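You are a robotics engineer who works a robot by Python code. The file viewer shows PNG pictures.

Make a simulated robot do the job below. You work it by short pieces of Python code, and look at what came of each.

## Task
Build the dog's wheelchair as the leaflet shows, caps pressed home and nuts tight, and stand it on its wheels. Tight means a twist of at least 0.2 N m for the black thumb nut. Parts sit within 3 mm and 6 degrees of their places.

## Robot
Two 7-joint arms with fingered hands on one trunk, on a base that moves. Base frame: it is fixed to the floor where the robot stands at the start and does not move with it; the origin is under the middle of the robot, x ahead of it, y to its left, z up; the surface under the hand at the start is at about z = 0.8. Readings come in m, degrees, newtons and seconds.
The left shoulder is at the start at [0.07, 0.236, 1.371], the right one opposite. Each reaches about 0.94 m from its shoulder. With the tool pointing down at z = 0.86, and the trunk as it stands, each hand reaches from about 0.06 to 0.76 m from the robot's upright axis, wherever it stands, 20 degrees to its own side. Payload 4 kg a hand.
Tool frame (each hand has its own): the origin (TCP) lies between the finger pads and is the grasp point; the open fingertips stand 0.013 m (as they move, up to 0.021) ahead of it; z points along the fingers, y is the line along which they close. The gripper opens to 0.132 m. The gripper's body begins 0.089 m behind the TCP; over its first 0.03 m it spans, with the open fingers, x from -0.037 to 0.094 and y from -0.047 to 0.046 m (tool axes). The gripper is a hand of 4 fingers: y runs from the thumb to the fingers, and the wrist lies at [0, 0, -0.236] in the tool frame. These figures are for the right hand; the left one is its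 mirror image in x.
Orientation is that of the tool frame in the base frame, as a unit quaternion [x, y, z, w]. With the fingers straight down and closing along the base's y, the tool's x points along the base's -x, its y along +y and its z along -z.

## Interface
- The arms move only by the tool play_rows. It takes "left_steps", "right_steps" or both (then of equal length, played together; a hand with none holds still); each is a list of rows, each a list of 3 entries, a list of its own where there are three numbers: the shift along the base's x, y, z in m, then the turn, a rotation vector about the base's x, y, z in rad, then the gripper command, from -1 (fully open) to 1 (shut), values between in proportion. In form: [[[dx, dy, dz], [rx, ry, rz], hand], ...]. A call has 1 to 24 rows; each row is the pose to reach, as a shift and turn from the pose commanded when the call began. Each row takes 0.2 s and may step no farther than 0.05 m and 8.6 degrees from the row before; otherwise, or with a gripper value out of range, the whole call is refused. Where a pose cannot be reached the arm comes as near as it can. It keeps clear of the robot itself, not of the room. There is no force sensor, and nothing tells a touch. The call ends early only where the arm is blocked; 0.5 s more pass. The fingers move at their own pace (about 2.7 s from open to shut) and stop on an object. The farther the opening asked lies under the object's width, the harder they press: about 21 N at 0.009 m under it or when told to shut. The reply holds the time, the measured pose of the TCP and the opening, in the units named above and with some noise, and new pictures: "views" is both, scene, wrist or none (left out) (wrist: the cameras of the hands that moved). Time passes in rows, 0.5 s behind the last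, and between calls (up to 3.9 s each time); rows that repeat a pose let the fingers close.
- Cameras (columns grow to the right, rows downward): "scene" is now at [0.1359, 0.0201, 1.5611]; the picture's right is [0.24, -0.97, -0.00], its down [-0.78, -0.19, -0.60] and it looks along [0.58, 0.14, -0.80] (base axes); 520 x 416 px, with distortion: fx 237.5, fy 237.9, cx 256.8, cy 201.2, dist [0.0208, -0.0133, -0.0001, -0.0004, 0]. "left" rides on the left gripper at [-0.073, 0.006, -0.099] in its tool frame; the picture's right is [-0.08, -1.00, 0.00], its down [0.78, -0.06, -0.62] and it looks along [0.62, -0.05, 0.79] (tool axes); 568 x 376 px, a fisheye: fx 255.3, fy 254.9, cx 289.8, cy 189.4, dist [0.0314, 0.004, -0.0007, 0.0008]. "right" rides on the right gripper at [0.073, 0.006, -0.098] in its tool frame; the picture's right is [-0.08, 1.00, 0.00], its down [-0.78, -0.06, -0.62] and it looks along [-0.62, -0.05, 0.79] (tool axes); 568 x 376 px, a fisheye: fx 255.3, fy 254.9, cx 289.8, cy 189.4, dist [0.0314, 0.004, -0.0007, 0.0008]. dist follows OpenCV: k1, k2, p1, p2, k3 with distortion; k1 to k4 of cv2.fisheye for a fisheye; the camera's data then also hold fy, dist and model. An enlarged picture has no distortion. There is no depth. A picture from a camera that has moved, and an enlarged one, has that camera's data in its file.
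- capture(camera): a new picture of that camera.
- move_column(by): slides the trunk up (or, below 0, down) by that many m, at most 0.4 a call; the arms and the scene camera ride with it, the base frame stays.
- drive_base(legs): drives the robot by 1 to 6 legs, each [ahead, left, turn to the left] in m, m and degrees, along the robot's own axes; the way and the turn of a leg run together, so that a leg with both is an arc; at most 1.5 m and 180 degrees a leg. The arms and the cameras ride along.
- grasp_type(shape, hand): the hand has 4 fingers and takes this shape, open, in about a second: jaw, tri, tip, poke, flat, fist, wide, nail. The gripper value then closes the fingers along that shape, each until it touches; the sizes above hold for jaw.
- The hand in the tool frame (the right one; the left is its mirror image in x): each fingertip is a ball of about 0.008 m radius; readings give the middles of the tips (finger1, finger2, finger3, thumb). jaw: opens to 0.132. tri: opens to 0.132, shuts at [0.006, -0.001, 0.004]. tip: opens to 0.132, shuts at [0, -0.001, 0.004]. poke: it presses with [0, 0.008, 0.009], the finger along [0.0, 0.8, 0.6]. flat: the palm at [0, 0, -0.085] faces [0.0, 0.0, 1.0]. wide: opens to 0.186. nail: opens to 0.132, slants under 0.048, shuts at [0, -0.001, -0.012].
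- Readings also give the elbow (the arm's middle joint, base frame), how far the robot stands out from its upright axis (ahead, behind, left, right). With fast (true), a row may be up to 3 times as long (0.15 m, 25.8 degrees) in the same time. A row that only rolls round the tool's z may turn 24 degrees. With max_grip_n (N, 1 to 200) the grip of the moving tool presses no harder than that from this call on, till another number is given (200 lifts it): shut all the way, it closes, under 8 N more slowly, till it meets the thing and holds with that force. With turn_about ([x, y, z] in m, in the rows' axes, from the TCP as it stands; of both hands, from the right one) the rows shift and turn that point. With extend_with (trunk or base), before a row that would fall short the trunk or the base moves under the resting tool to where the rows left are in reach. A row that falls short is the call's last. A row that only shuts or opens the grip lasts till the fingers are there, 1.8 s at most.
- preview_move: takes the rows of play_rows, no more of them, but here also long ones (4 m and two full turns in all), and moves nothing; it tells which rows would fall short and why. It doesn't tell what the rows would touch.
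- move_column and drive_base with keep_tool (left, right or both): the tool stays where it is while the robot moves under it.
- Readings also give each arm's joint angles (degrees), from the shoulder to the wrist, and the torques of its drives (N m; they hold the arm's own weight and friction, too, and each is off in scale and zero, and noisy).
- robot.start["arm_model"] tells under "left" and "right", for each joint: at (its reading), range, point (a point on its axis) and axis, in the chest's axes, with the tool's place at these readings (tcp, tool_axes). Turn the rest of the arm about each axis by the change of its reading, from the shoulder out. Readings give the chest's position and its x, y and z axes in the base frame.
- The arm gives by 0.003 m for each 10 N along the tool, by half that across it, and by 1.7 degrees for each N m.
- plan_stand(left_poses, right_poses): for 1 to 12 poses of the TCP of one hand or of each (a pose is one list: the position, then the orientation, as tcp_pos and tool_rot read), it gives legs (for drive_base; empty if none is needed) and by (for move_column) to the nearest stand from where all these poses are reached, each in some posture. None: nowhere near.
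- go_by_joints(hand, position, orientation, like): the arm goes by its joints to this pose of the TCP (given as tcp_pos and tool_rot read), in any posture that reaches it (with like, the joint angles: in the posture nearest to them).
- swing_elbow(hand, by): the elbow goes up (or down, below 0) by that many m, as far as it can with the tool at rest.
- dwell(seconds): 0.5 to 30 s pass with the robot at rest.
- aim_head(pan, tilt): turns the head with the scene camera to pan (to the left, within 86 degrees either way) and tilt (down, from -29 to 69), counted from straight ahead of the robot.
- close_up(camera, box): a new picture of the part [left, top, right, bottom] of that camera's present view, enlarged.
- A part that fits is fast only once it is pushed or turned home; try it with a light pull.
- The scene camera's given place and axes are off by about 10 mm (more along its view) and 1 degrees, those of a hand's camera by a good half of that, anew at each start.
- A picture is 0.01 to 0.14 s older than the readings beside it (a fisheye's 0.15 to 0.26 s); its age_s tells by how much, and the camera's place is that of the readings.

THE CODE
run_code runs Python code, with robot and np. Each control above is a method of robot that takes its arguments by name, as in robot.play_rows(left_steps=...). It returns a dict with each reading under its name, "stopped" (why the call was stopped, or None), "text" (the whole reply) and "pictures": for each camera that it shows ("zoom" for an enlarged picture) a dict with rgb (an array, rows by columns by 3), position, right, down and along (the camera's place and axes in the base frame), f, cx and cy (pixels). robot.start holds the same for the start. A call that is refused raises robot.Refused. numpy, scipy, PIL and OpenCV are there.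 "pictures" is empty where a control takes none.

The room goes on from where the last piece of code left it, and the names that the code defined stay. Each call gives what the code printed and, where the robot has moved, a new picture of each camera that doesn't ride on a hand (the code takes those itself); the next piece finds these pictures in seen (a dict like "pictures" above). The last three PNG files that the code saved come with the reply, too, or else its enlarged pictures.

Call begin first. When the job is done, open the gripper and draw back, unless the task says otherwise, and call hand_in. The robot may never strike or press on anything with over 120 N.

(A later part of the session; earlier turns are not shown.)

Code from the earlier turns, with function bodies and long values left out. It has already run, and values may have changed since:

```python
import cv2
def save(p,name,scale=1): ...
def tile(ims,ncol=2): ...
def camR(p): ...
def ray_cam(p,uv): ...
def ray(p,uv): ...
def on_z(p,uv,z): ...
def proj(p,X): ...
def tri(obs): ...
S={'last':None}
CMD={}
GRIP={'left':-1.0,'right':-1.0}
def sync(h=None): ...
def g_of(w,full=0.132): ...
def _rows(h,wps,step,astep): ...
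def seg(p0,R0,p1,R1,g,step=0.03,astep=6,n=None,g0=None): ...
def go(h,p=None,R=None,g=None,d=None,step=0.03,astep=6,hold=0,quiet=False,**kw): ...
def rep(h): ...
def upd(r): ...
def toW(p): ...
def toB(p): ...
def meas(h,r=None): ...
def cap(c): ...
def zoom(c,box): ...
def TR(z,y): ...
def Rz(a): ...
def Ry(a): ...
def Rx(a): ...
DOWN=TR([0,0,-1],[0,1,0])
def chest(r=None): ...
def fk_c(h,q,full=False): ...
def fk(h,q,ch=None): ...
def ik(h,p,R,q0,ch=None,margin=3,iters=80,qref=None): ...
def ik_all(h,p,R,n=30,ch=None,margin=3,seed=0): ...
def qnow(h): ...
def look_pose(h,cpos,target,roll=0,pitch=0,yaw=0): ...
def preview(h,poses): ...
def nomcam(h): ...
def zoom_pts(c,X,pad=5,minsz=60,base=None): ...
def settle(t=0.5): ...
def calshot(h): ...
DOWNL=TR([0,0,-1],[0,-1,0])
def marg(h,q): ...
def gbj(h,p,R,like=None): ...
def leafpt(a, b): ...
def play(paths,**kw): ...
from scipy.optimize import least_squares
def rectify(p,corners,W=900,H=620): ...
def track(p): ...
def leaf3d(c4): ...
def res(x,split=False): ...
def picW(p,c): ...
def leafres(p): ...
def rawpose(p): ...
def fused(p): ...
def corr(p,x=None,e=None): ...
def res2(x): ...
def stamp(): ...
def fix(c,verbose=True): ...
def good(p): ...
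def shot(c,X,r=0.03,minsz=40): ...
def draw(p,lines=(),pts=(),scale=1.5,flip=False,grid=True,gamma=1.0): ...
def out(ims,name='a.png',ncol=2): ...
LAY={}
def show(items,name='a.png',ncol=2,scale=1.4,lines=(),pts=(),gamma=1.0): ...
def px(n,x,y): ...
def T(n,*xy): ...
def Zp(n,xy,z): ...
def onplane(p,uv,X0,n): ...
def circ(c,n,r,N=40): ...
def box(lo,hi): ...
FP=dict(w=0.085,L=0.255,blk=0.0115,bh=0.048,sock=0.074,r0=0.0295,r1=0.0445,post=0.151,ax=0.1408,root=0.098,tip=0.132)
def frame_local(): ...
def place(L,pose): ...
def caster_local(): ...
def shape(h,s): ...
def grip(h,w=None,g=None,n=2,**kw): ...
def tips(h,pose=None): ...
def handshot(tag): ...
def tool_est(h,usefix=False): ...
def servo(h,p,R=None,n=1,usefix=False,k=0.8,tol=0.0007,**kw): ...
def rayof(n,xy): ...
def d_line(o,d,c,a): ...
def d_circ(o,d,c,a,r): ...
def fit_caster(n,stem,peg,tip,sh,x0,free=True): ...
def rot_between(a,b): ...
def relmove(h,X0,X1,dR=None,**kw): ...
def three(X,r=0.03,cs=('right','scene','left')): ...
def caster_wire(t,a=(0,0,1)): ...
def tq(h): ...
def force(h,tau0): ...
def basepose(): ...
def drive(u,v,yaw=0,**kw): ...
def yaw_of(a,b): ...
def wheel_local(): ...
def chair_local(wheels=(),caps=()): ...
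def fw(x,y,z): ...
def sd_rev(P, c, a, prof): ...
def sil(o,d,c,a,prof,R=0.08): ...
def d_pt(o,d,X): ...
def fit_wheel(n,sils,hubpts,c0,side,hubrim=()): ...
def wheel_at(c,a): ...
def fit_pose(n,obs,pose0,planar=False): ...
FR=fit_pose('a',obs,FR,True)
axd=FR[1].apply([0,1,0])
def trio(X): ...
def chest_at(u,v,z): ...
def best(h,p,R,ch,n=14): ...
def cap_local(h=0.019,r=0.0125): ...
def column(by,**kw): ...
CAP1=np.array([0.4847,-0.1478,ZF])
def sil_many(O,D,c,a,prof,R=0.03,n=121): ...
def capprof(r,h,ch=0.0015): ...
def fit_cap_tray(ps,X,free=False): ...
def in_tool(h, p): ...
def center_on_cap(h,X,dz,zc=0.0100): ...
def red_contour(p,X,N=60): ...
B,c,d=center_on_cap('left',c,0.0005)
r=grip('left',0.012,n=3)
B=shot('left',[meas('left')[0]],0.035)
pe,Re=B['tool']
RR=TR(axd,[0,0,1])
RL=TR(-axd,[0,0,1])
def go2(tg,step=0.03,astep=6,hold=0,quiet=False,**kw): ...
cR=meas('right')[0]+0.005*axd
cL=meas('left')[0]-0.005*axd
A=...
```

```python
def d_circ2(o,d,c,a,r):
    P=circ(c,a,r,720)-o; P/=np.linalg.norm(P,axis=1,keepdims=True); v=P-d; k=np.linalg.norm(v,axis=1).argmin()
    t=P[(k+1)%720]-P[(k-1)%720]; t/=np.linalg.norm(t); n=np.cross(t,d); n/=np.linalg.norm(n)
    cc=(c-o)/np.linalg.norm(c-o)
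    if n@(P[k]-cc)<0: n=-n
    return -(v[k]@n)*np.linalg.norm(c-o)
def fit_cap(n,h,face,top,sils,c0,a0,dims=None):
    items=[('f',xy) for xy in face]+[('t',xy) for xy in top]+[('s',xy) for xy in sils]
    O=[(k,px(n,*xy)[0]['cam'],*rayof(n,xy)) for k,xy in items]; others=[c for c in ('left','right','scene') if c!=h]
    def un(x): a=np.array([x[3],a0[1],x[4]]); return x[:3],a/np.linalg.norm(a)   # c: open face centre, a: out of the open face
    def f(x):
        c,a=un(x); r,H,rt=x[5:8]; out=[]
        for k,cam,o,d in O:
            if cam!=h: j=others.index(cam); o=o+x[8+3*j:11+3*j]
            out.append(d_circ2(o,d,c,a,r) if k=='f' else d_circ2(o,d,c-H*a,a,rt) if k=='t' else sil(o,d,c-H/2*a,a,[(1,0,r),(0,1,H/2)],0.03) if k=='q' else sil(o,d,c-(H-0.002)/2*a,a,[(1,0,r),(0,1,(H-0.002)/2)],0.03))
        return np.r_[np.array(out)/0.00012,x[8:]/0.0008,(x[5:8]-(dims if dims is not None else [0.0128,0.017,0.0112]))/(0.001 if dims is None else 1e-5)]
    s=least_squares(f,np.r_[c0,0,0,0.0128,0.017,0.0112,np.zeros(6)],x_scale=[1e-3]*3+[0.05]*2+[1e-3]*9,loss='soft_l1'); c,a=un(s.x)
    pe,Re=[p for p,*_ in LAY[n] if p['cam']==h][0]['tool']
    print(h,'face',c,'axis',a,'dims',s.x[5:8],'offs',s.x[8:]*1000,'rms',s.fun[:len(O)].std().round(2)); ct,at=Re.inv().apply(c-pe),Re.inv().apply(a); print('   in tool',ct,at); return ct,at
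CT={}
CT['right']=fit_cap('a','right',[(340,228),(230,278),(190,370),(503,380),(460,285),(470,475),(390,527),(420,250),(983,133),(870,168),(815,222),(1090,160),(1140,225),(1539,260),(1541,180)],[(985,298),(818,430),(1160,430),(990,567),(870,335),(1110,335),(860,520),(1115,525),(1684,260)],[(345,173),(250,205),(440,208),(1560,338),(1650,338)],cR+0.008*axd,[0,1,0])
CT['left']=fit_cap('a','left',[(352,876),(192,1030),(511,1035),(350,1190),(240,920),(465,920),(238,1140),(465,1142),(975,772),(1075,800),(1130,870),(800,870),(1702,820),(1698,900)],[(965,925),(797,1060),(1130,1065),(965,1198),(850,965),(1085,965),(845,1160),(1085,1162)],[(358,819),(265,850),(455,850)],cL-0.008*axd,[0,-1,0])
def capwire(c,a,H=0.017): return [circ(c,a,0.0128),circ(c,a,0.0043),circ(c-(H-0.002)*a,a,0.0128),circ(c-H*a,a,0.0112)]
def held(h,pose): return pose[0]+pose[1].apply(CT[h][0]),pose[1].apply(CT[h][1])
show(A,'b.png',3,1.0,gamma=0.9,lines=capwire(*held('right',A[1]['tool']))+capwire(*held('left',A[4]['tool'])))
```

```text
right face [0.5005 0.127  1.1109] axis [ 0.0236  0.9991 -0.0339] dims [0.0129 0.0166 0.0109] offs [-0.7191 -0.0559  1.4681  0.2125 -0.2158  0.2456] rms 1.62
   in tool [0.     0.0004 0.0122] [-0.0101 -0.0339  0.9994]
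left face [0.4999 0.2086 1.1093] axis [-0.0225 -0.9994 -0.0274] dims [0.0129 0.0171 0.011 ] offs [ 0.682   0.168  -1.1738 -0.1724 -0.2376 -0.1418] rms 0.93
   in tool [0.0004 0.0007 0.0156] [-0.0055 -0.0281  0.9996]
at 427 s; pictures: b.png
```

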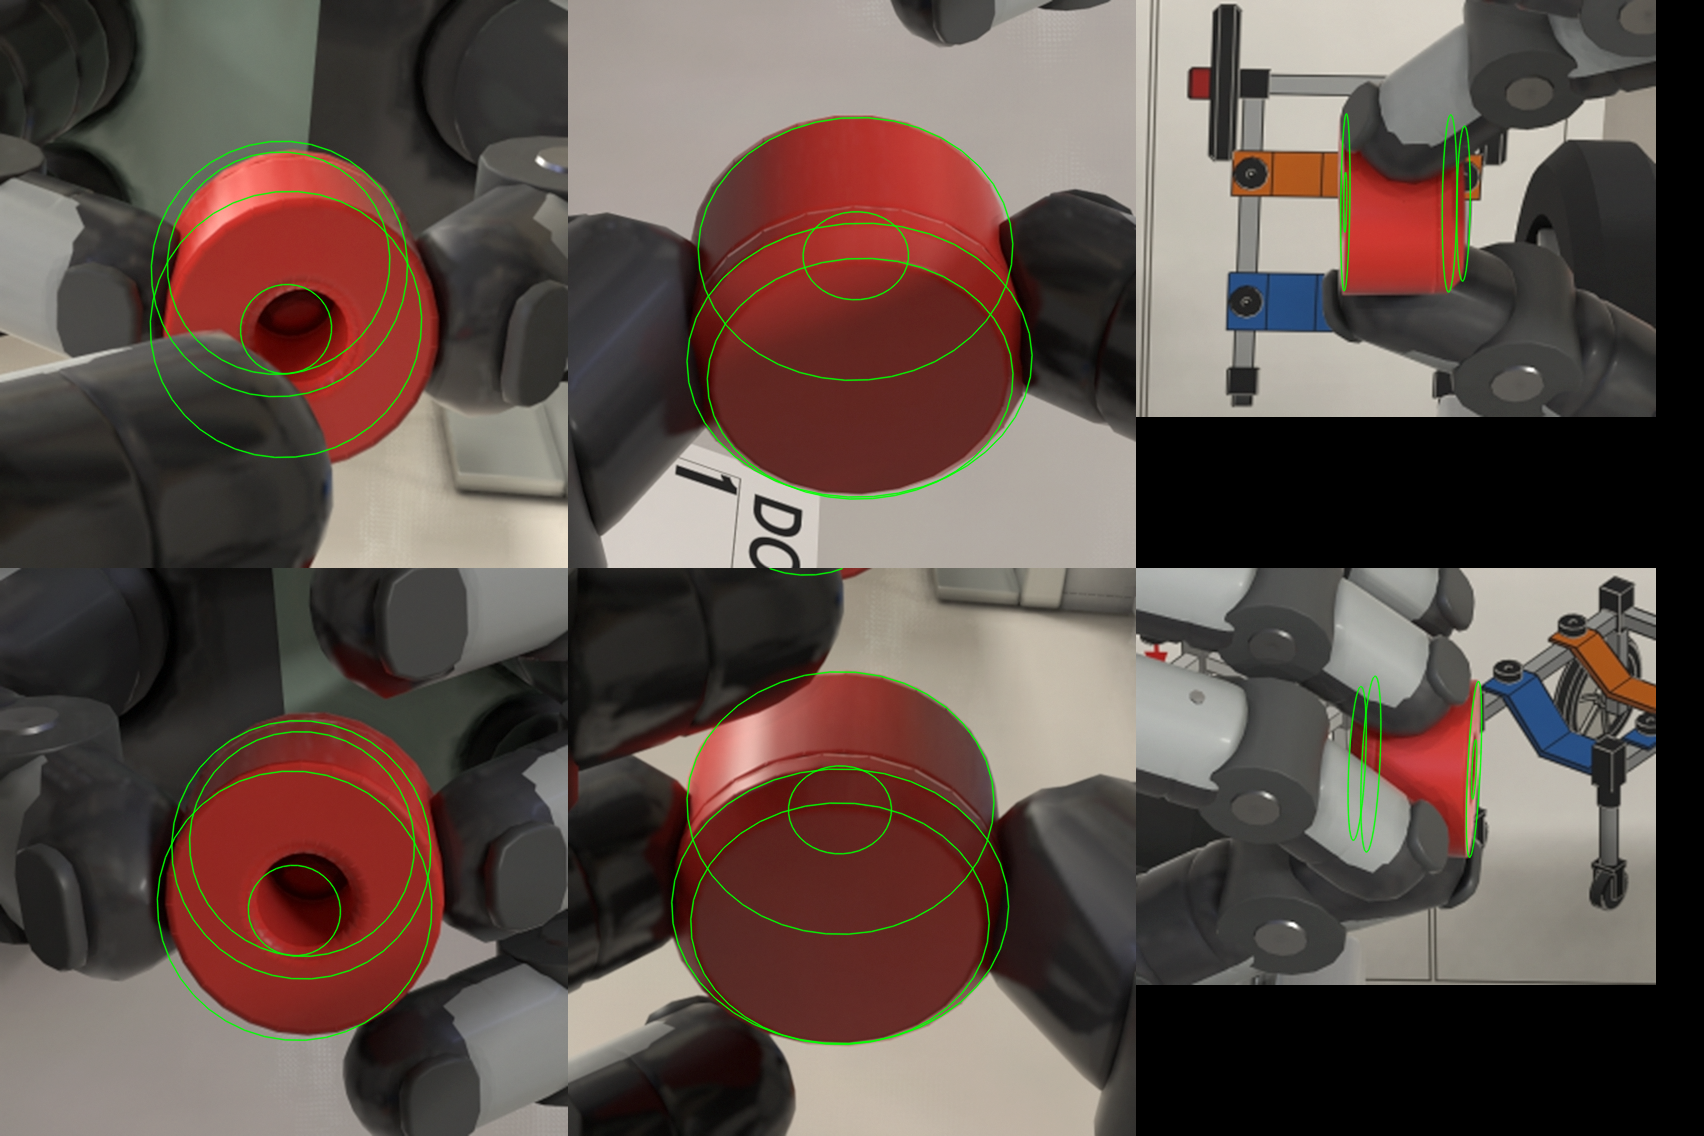

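```python
SG={'right':-1,'left':1}
def cap_pose(h,gap,off=(0,0,0)):
    s=SG[h]; R0=TR(-s*axd,[0,0,1]); R=rot_between(R0.apply(CT[h][1]),-s*axd)*R0
    return fw(0,s*(0.1325+gap),FP['ax'])+np.array(off)-R.apply(CT[h][0]),R
tg={h:cap_pose(h,0.028) for h in SG}
go2({h:(tg[h][0]+[-0.03,SG[h]*0.02,0.17],tg[h][1]) for h in SG},quiet=True)
go2({h:(tg[h][0]+[0,SG[h]*0.02,0.0],tg[h][1]) for h in SG},step=0.02,quiet=True)
for h in SG: servo(h,*tg[h],n=1,step=0.01)
fix('scene')
tp={h:fw(0,SG[h]*0.1325,FP['ax']) for h in SG}
A=[shot('right',[tp['right'],tp['right']-0.03*axd],0.025),shot('scene',[tp['right']-0.015*axd],0.025),shot('left',[tp['left'],tp['left']+0.03*axd],0.025),shot('scene',[tp['left']+0.015*axd],0.025)]
def axwire(s): return [circ(fw(0,s*y,FP['ax']),axd,r) for y,r in ((0.1325,0.0025),(0.1305,0.004),(0.120,0.004),(0.120,0.0122))]
show(A,'a.png',2,1.4,gamma=0.8,lines=axwire(1)+axwire(-1)+capwire(*held('right',A[0]['tool']))+capwire(*held('left',A[2]['tool'])))
```

```text
right servo [ 0.5815 -0.0048  0.937 ] err [-0.6  0.5 -0.8] [-0.1  -0.15 -0.26] q [  59.8   53.  -107.8   71.9   37.3   69.2   80.3]
left servo [0.5862 0.3439 0.9367] err [ 0.1 -0.1  0.4] [-0.   -0.14 -0.02] q [  59.    52.  -103.4   70.9   28.9   71.4   75.3]
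fix scene 138 [ 0.24 -0.12  0.16] [-0.03 -0.01  0.  ] rms 0.069
at 436 s; pictures: scene, a.png
```

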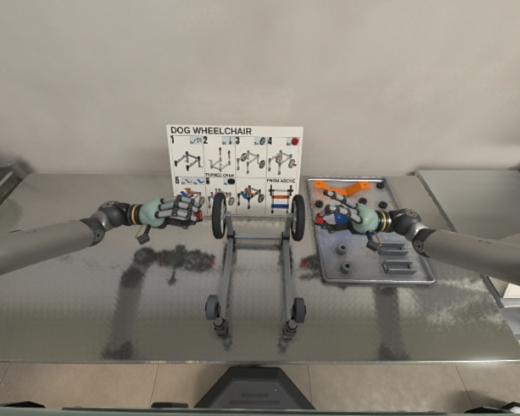

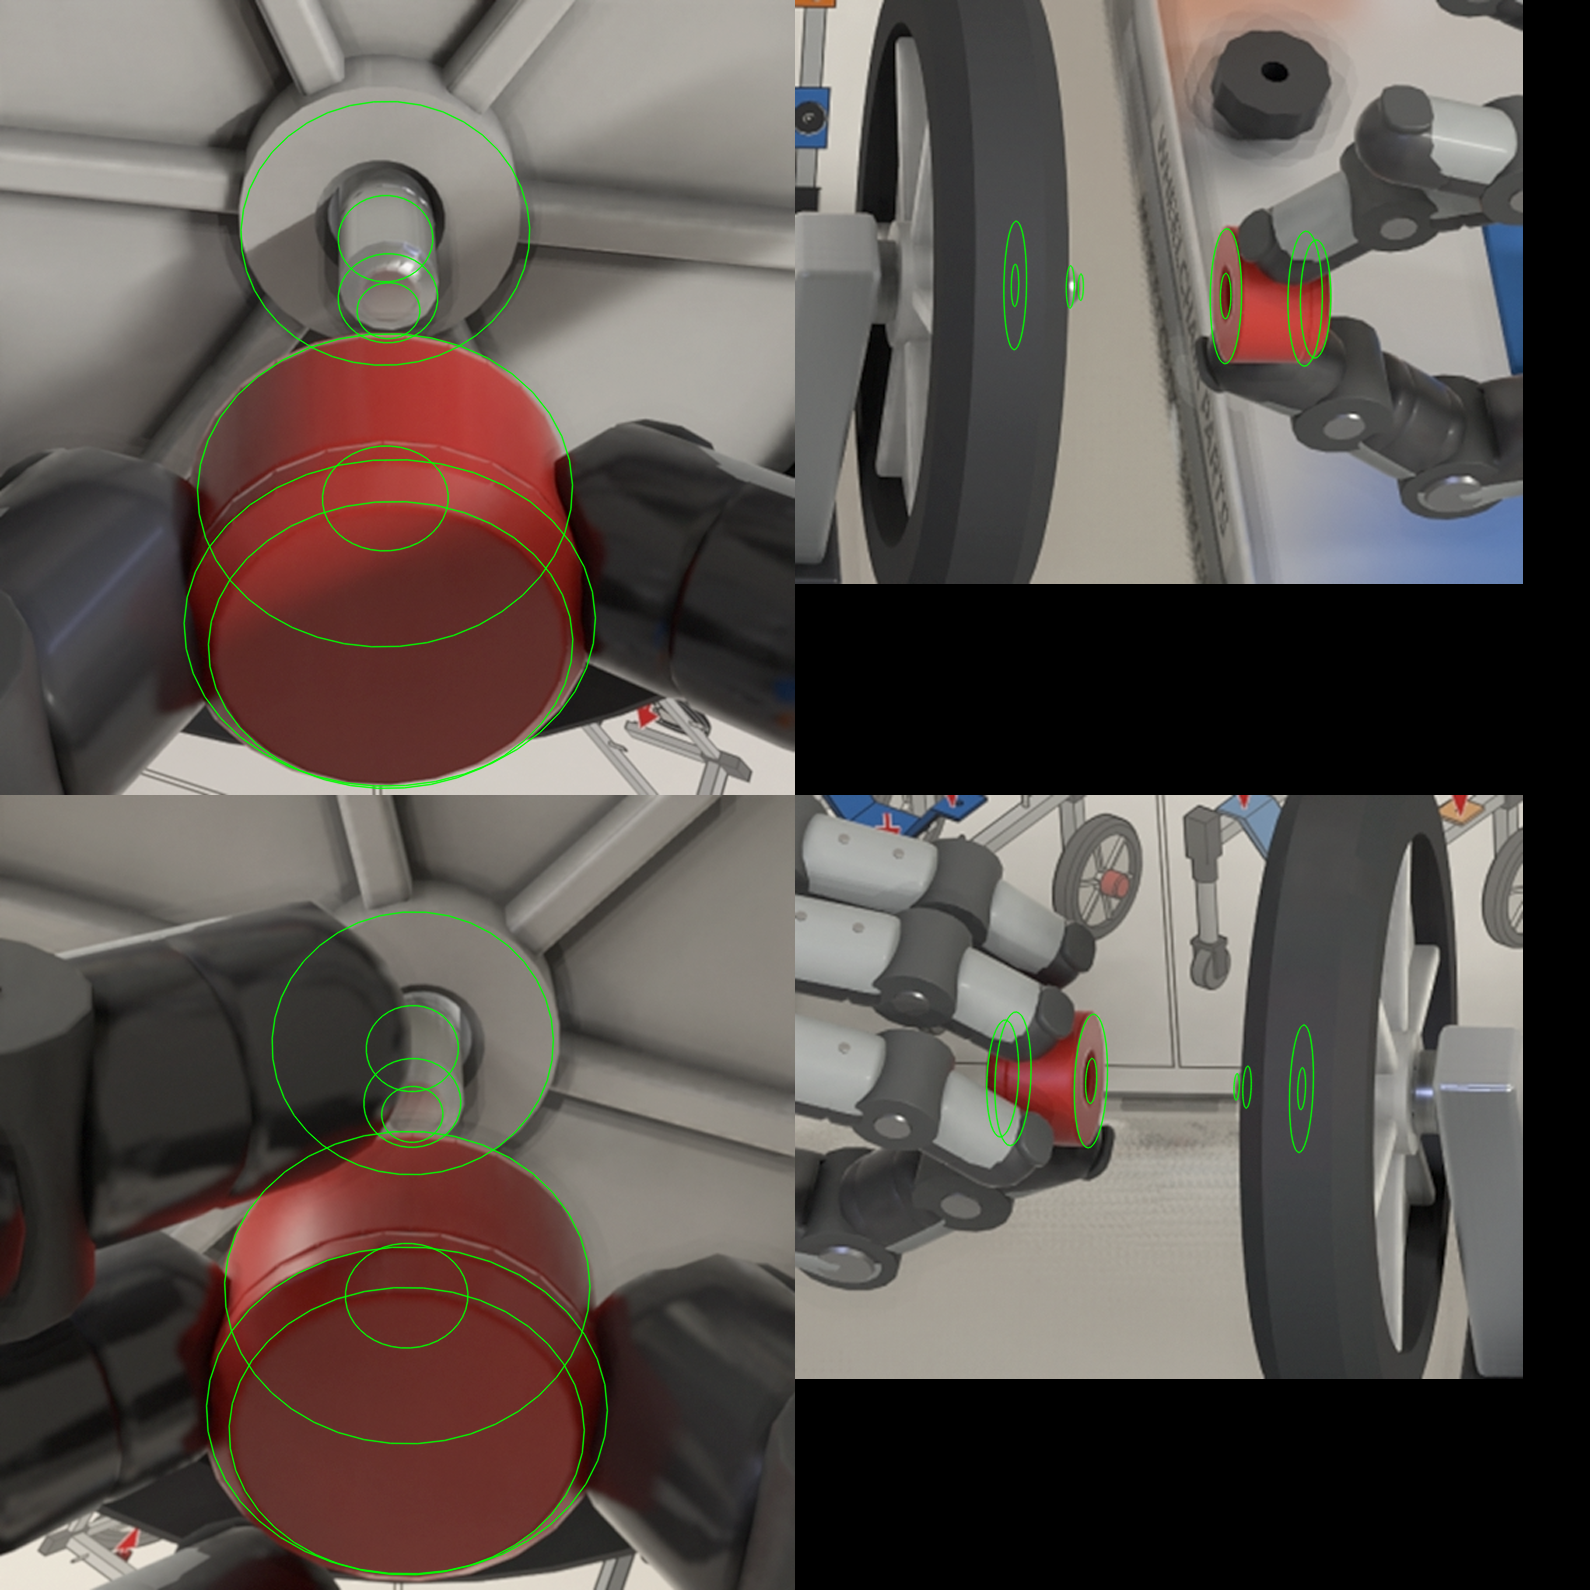

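```python
def rel2(dd,**kw): return go2({h:(CMD[h][0]+np.array(d),CMD[h][1]) for h,d in dd.items()},**kw)
rel2({'right':np.array([-0.0001,0,0.0008])+0.025*axd,'left':np.array([-0.0008,0,-0.0008])-0.0255*axd},step=0.005); settle(); fix('scene')
A=[shot('right',[tp['right'],tp['right']-0.01*axd],0.025),shot('scene',[tp['right']-0.005*axd],0.015,minsz=30),shot('left',[tp['left'],tp['left']+0.01*axd],0.025),shot('scene',[tp['left']+0.005*axd],0.015,minsz=30)]
for h,p in (('right',A[0]),('left',A[2])): print(h,FR[1].inv().apply(held(h,p['tool'])[0]-FR[0])-[0,SG[h]*0.132,FP['ax']])
show(A,'a.png',2,1.4,gamma=0.8,lines=axwire(1)+axwire(-1)+capwire(*held('right',A[0]['tool']))[:2]+capwire(*held('left',A[2]['tool']))[:2])
```

```text
right t 438.4 pos [0.5804 0.0198 0.9375] err mm [-1.4 -0.4 -0.3] rot err [-0.2 -0.2 -0.3] w 0.0228 q [61.5, 51.8, -110.0, 74.5, 36.0, 65.6, 78.3]
left t 438.4 pos [0.5859 0.3182 0.9362] err mm [ 0.9 -0.2  0.3] rot err [ 0.1 -0.1 -0. ] w 0.0149 q [60.8, 50.2, -107.5, 72.4, 32.2, 67.6, 76.7]
fix scene 138 [ 0.32 -0.04  0.11] [-0.03 -0.    0.  ] rms 0.058
right [-0.0008 -0.0037  0.0002]
left [ 0.      0.003  -0.0009]
at 439 s; pictures: scene, a.png
```

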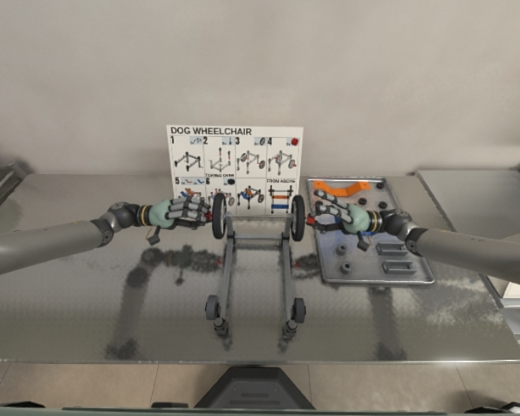

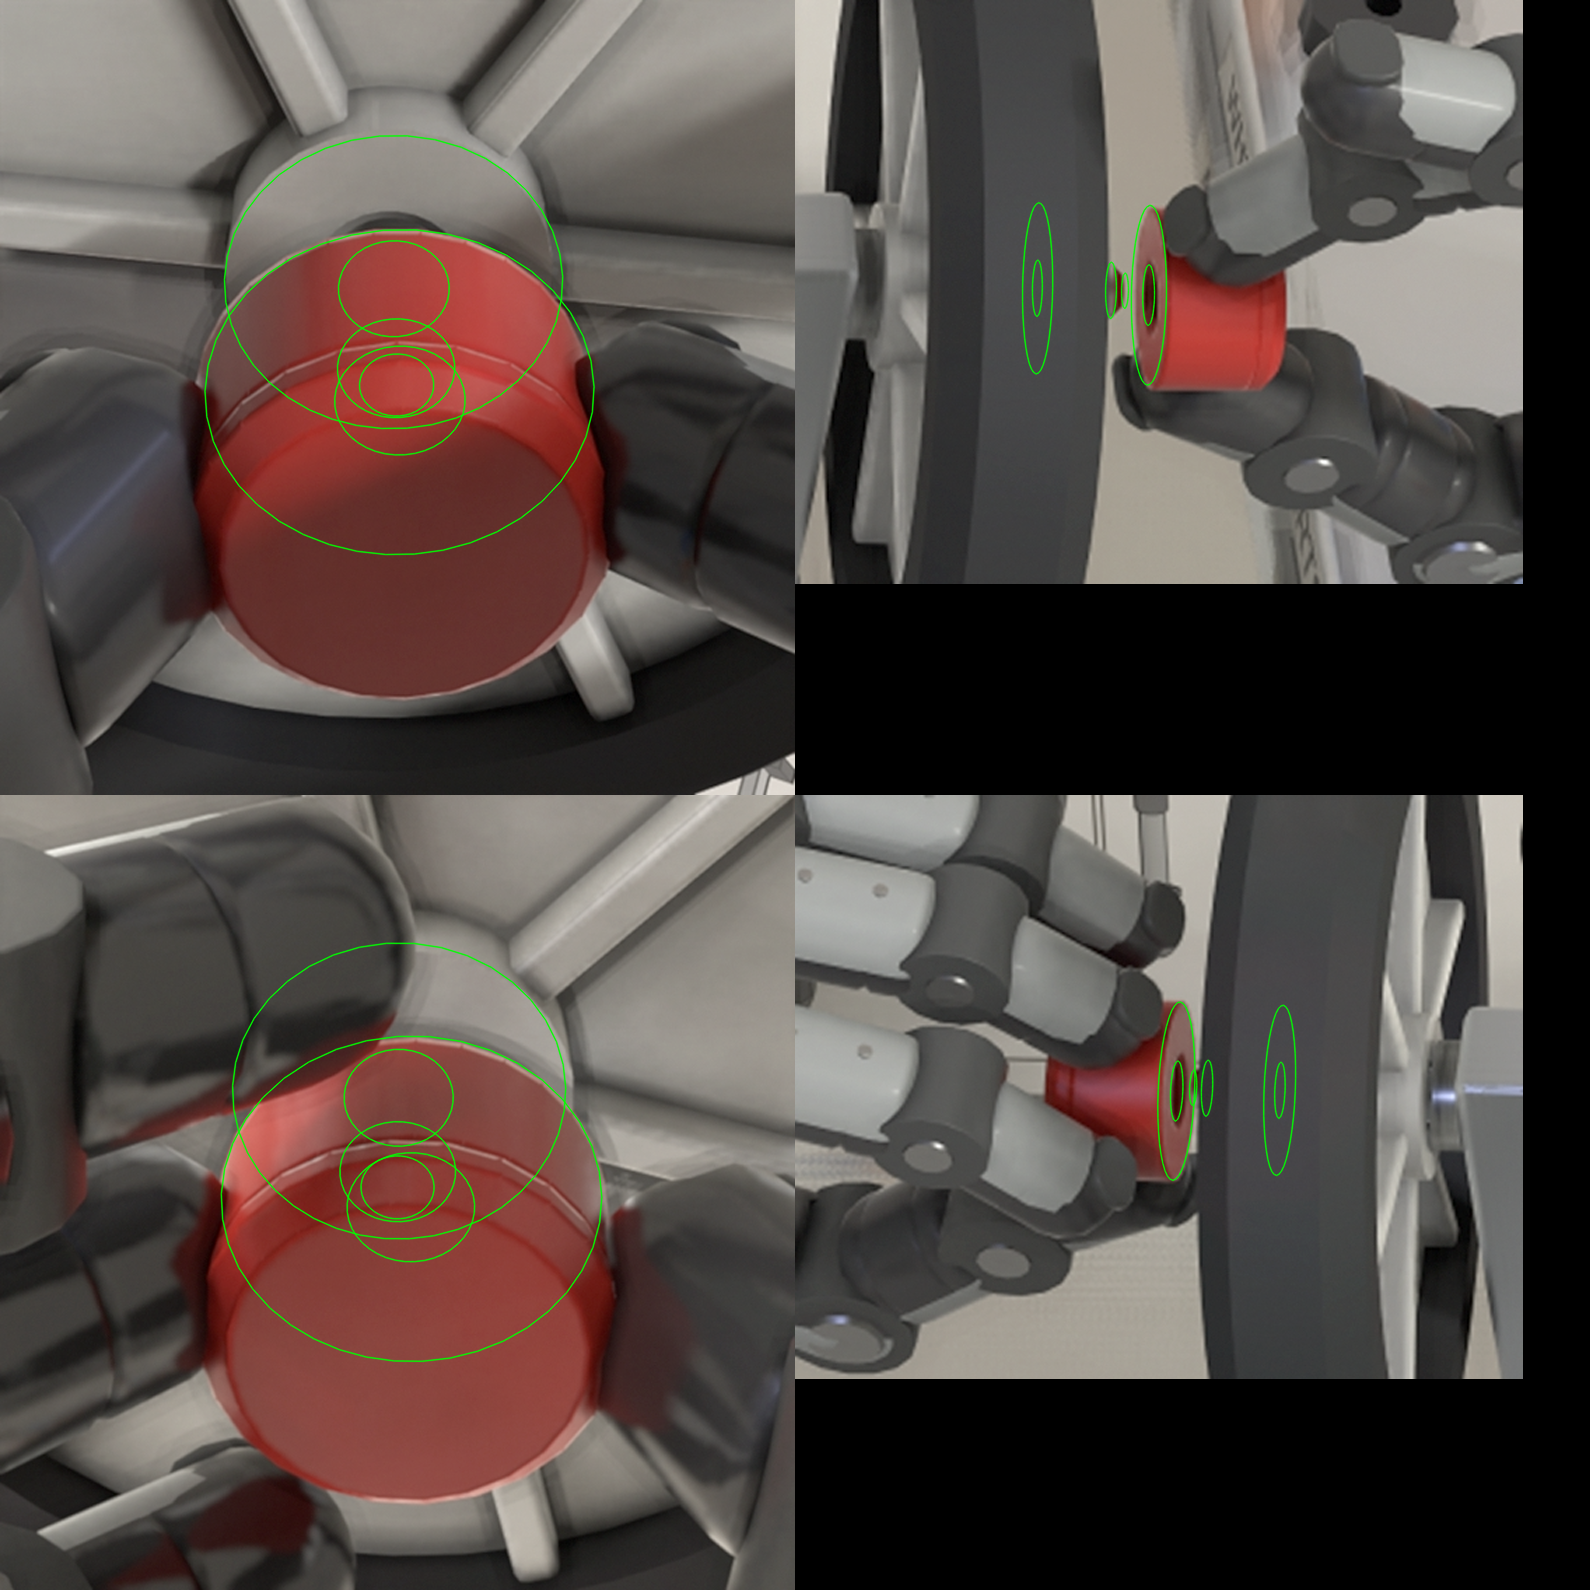

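```python
rel2({'right':np.array([0.0006,0,0])+0.001*axd,'left':np.array([0,0,0.0004])-0.0005*axd},quiet=True)
T0={h:tq(h) for h in SG}
def push2(dd):
    r=rel2({h:-SG[h]*dd*axd for h in SG},step=0.0015,quiet=True); s=''
    for h in SG:
        s+=f" | {h} face {(FR[1].inv().apply(held(h,meas(h))[0]-FR[0])-[0,0,FP['ax']]).round(4)} lag {((CMD[h][0]-meas(h)[0])@axd*1000):.1f} F {force(h,T0[h]).round(1)} w {S['last'][h+'_gripper_width']}"
    print(s); return max(abs(force(h,T0[h])[1]) for h in SG)
for k in range(5):
    if push2(0.003)>10: break
settle(); fix('scene')
def capviews(): return [shot('right',[tp['right']],0.025),shot('scene',[tp['right']],0.015,minsz=30),shot('left',[tp['left']],0.025),shot('scene',[tp['left']],0.015,minsz=30)]
A=capviews()
show(A,'a.png',2,1.4,gamma=0.8,lines=axwire(1)[3:]+axwire(-1)[3:]+capwire(*held('right',A[0]['tool']))[::3]+capwire(*held('left',A[2]['tool']))[::3])
```

```text
| right face [-0.0003 -0.133   0.0001] lag 1.5 F [ 0.3  0.5 -0.4] w 0.0228 | left face [-0.0006  0.1318 -0.0018] lag -0.3 F [ 0.6 -1.2 -0.2] w 0.0149
 | right face [-0.0002 -0.1306  0.0003] lag 2.1 F [ 0.6  1.  -0.9] w 0.0228 | left face [ 0.0014  0.1284 -0.0015] lag 0.1 F [ 1.  -0.8 -2.1] w 0.0149
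 | right face [ 0.0004 -0.1256 -0.0001] lag 0.1 F [-0.5 -1.1  0.1] w 0.0228 | left face [-0.0003  0.1244 -0.0011] lag 1.1 F [ 0.4 -1.  -1. ] w 0.0151
 | right face [-0.0013 -0.1233  0.0013] lag 0.8 F [-0.   1.  -0.6] w 0.0228 | left face [ 0.0005  0.1224 -0.0005] lag 0.1 F [ 0.8 -0.8  0.4] w 0.0151
 | right face [-0.001  -0.1207 -0.    ] lag 1.2 F [ 0.5  1.2 -0.9] w 0.0228 | left face [0.0006 0.12   0.0002] lag -0.5 F [ 0.4 -1.9 -0.6] w 0.0151
fix scene 136 [ 0.22 -0.03  0.14] [-0.02 -0.    0.01] rms 0.057
at 444 s; pictures: scene, a.png
```

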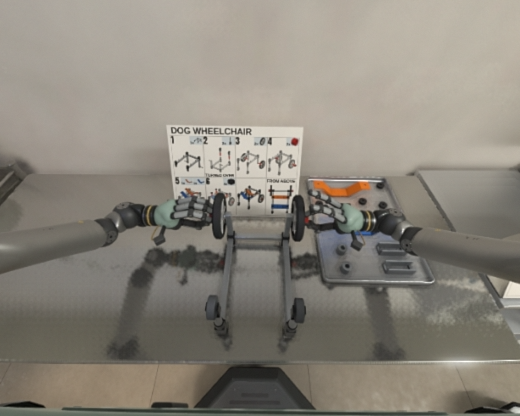

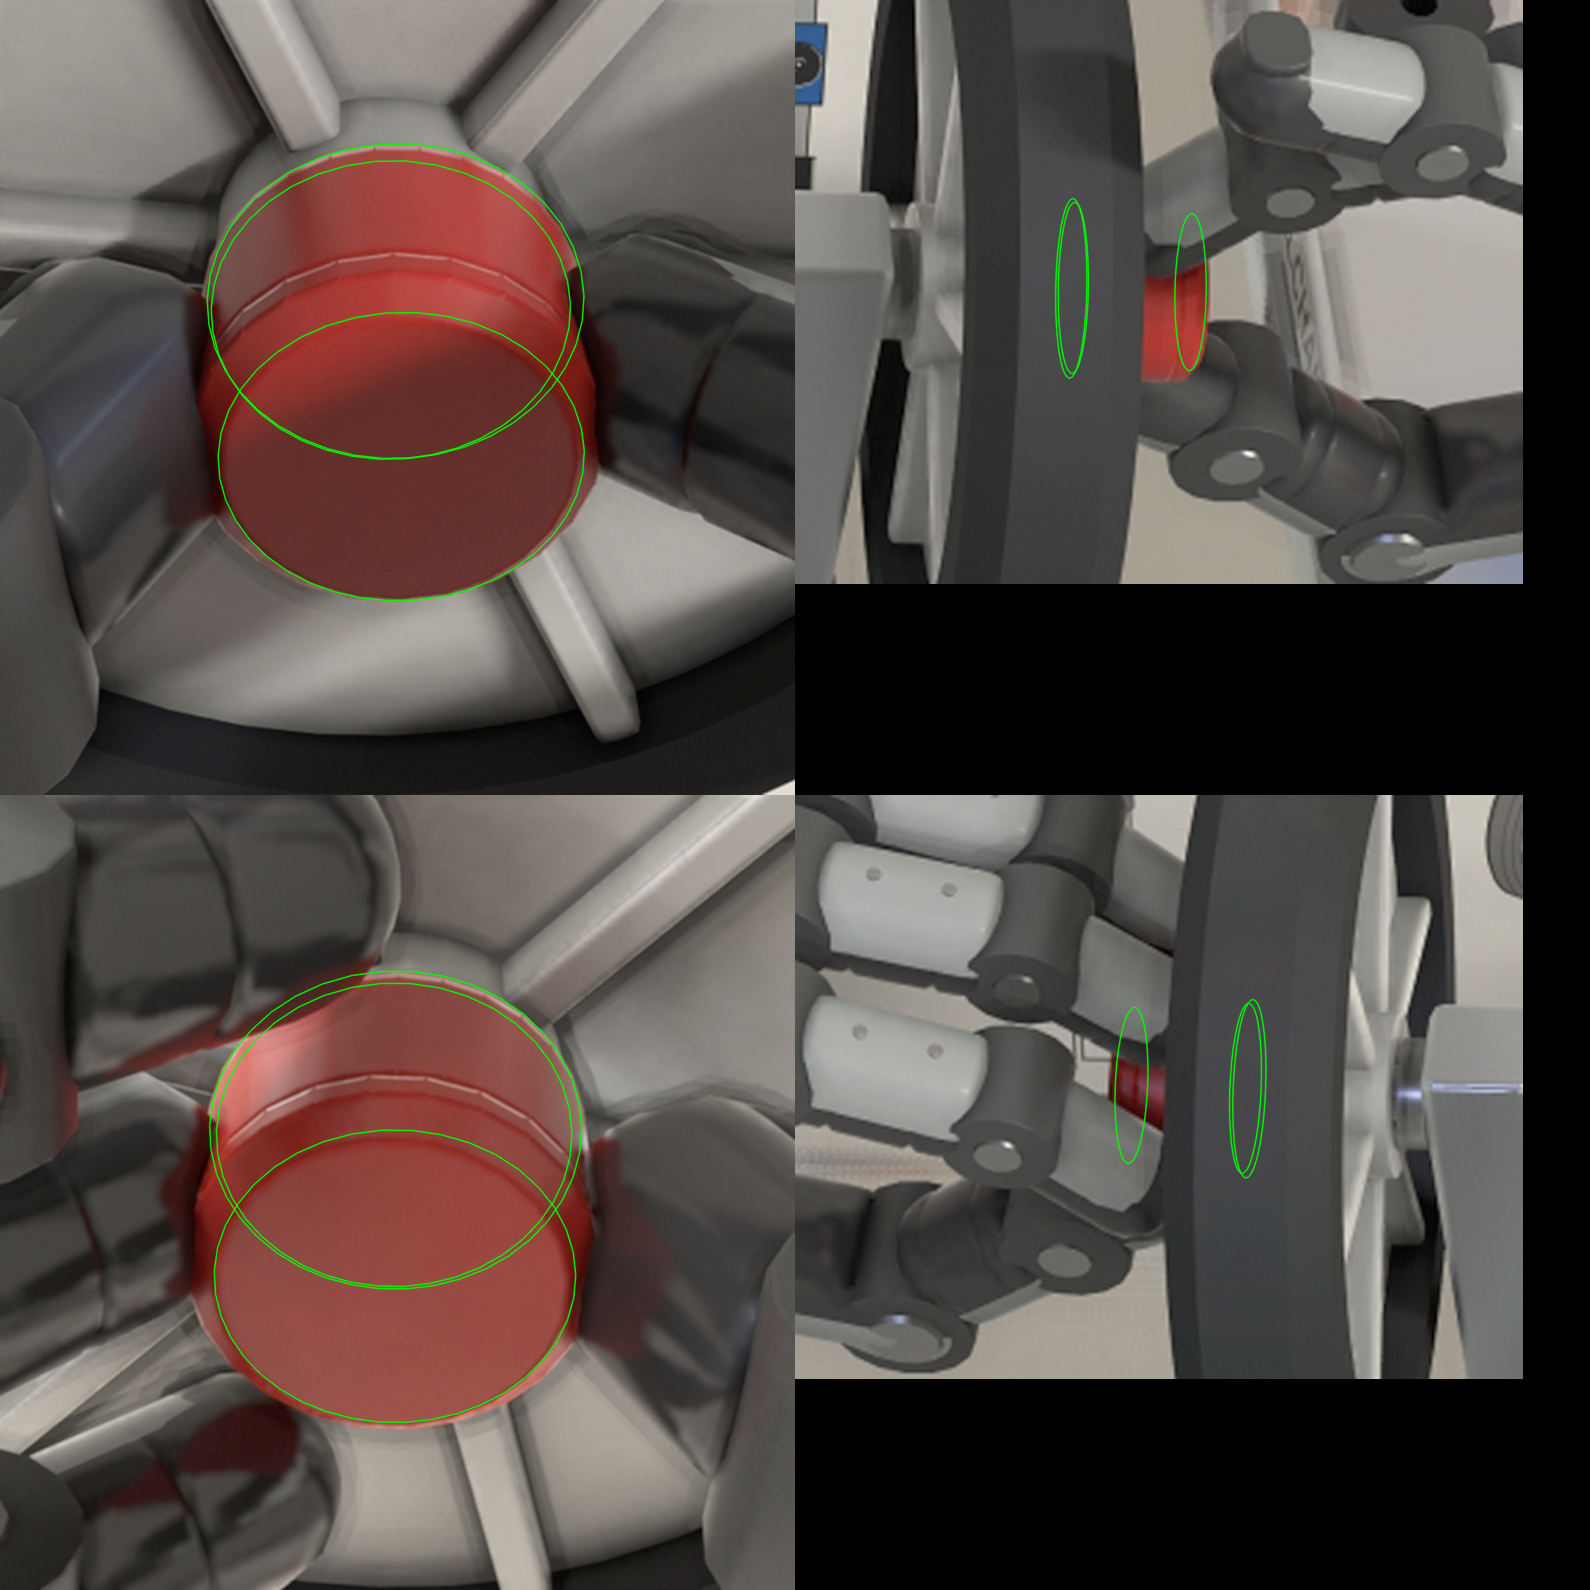

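```python
for k in range(6):
    if push2(0.0015)>18: break
settle(); fix('scene'); A=capviews()
show(A,'a.png',2,1.4,gamma=0.8,lines=sum([capwire(fw(0,s*0.120,FP['ax']),-s*axd)[::3] for s in (1,-1)],[]))
```

```text
| right face [-0.0003 -0.1198  0.001 ] lag 1.8 F [ 0.1  0.9 -0.5] w 0.0228 | left face [ 0.0004  0.119  -0.    ] lag -1.0 F [ 0.2 -1.5 -0. ] w 0.0151
 | right face [-0.0005 -0.1196  0.001 ] lag 3.2 F [-1.   3.1 -0.5] w 0.0229 | left face [0.0003 0.1194 0.0002] lag -2.9 F [ 1.8 -5.4 -0.9] w 0.0152
 | right face [-0.0003 -0.1193  0.001 ] lag 4.3 F [ 1.6  6.9 -1.9] w 0.023 | left face [0.0002 0.1188 0.0001] lag -3.8 F [ 0.8 -8.9 -0.9] w 0.0152
 | right face [-0.0002 -0.1202  0.0021] lag 6.7 F [ 2.   8.9 -1.9] w 0.023 | left face [ 0.      0.117  -0.0024] lag -3.5 F [ 1.7 -9.4 -2. ] w 0.0151
 | right face [-0.0004 -0.1199  0.002 ] lag 7.9 F [ 1.2  9.3 -2.5] w 0.0232 | left face [ 0.002   0.1164 -0.0018] lag -4.4 F [-0.6 -9.6 -0. ] w 0.015
 | right face [-0.0003 -0.1197  0.0019] lag 9.2 F [ 0.9 11.6 -2.3] w 0.0232 | left face [ 0.0019  0.1163 -0.0017] lag -5.8 F [ -0.5 -10.9   0.4] w 0.0153
fix scene 135 [ 0.13 -0.06  0.16] [-0.02 -0.    0.  ] rms 0.051
at 447 s; pictures: scene, a.png
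```

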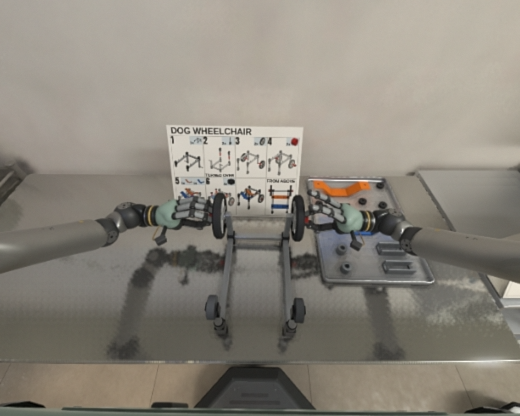

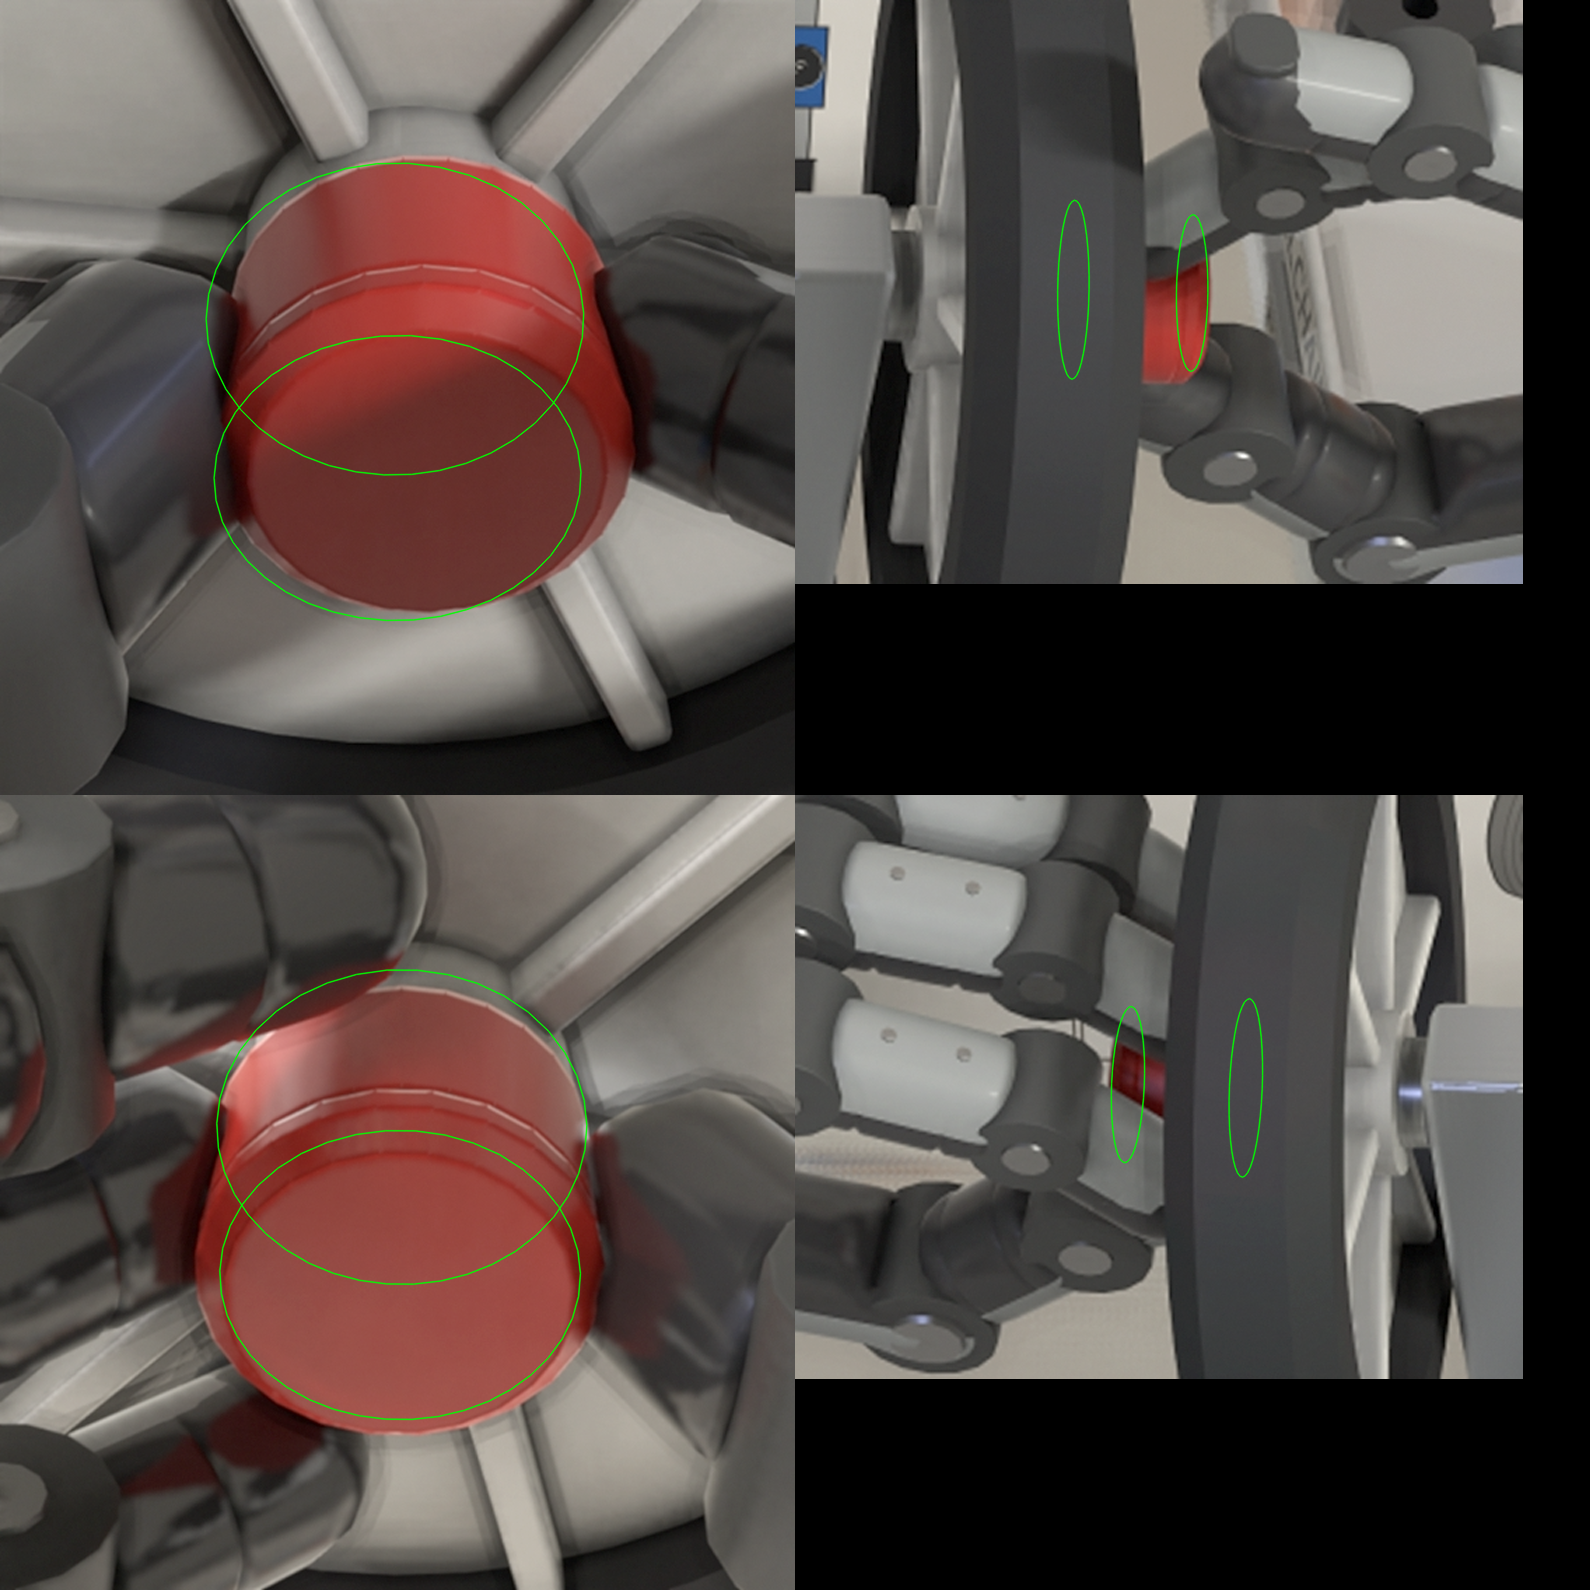

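```python
rel2({'right':-0.008*axd,'left':0.005*axd},step=0.002,quiet=True)
def grip2(ws,n=2,**kw): return play({h:[(CMD[h][0],CMD[h][1],g_of(w))]*n for h,w in ws.items()},**kw)
grip2({'right':0.042,'left':0.042},n=3)
rel2({'right':-0.035*axd,'left':0.035*axd},step=0.01,quiet=True); settle(); fix('scene')
A=capviews()
show(A,'a.png',2,1.4,gamma=0.8,lines=sum([capwire(fw(0,s*0.120,FP['ax']),-s*axd)[::3] for s in (1,-1)],[]))
```

```text
fix scene 134 [ 0.16 -0.03  0.13] [-0.03 -0.    0.  ] rms 0.052
at 453 s; pictures: scene, a.png
```

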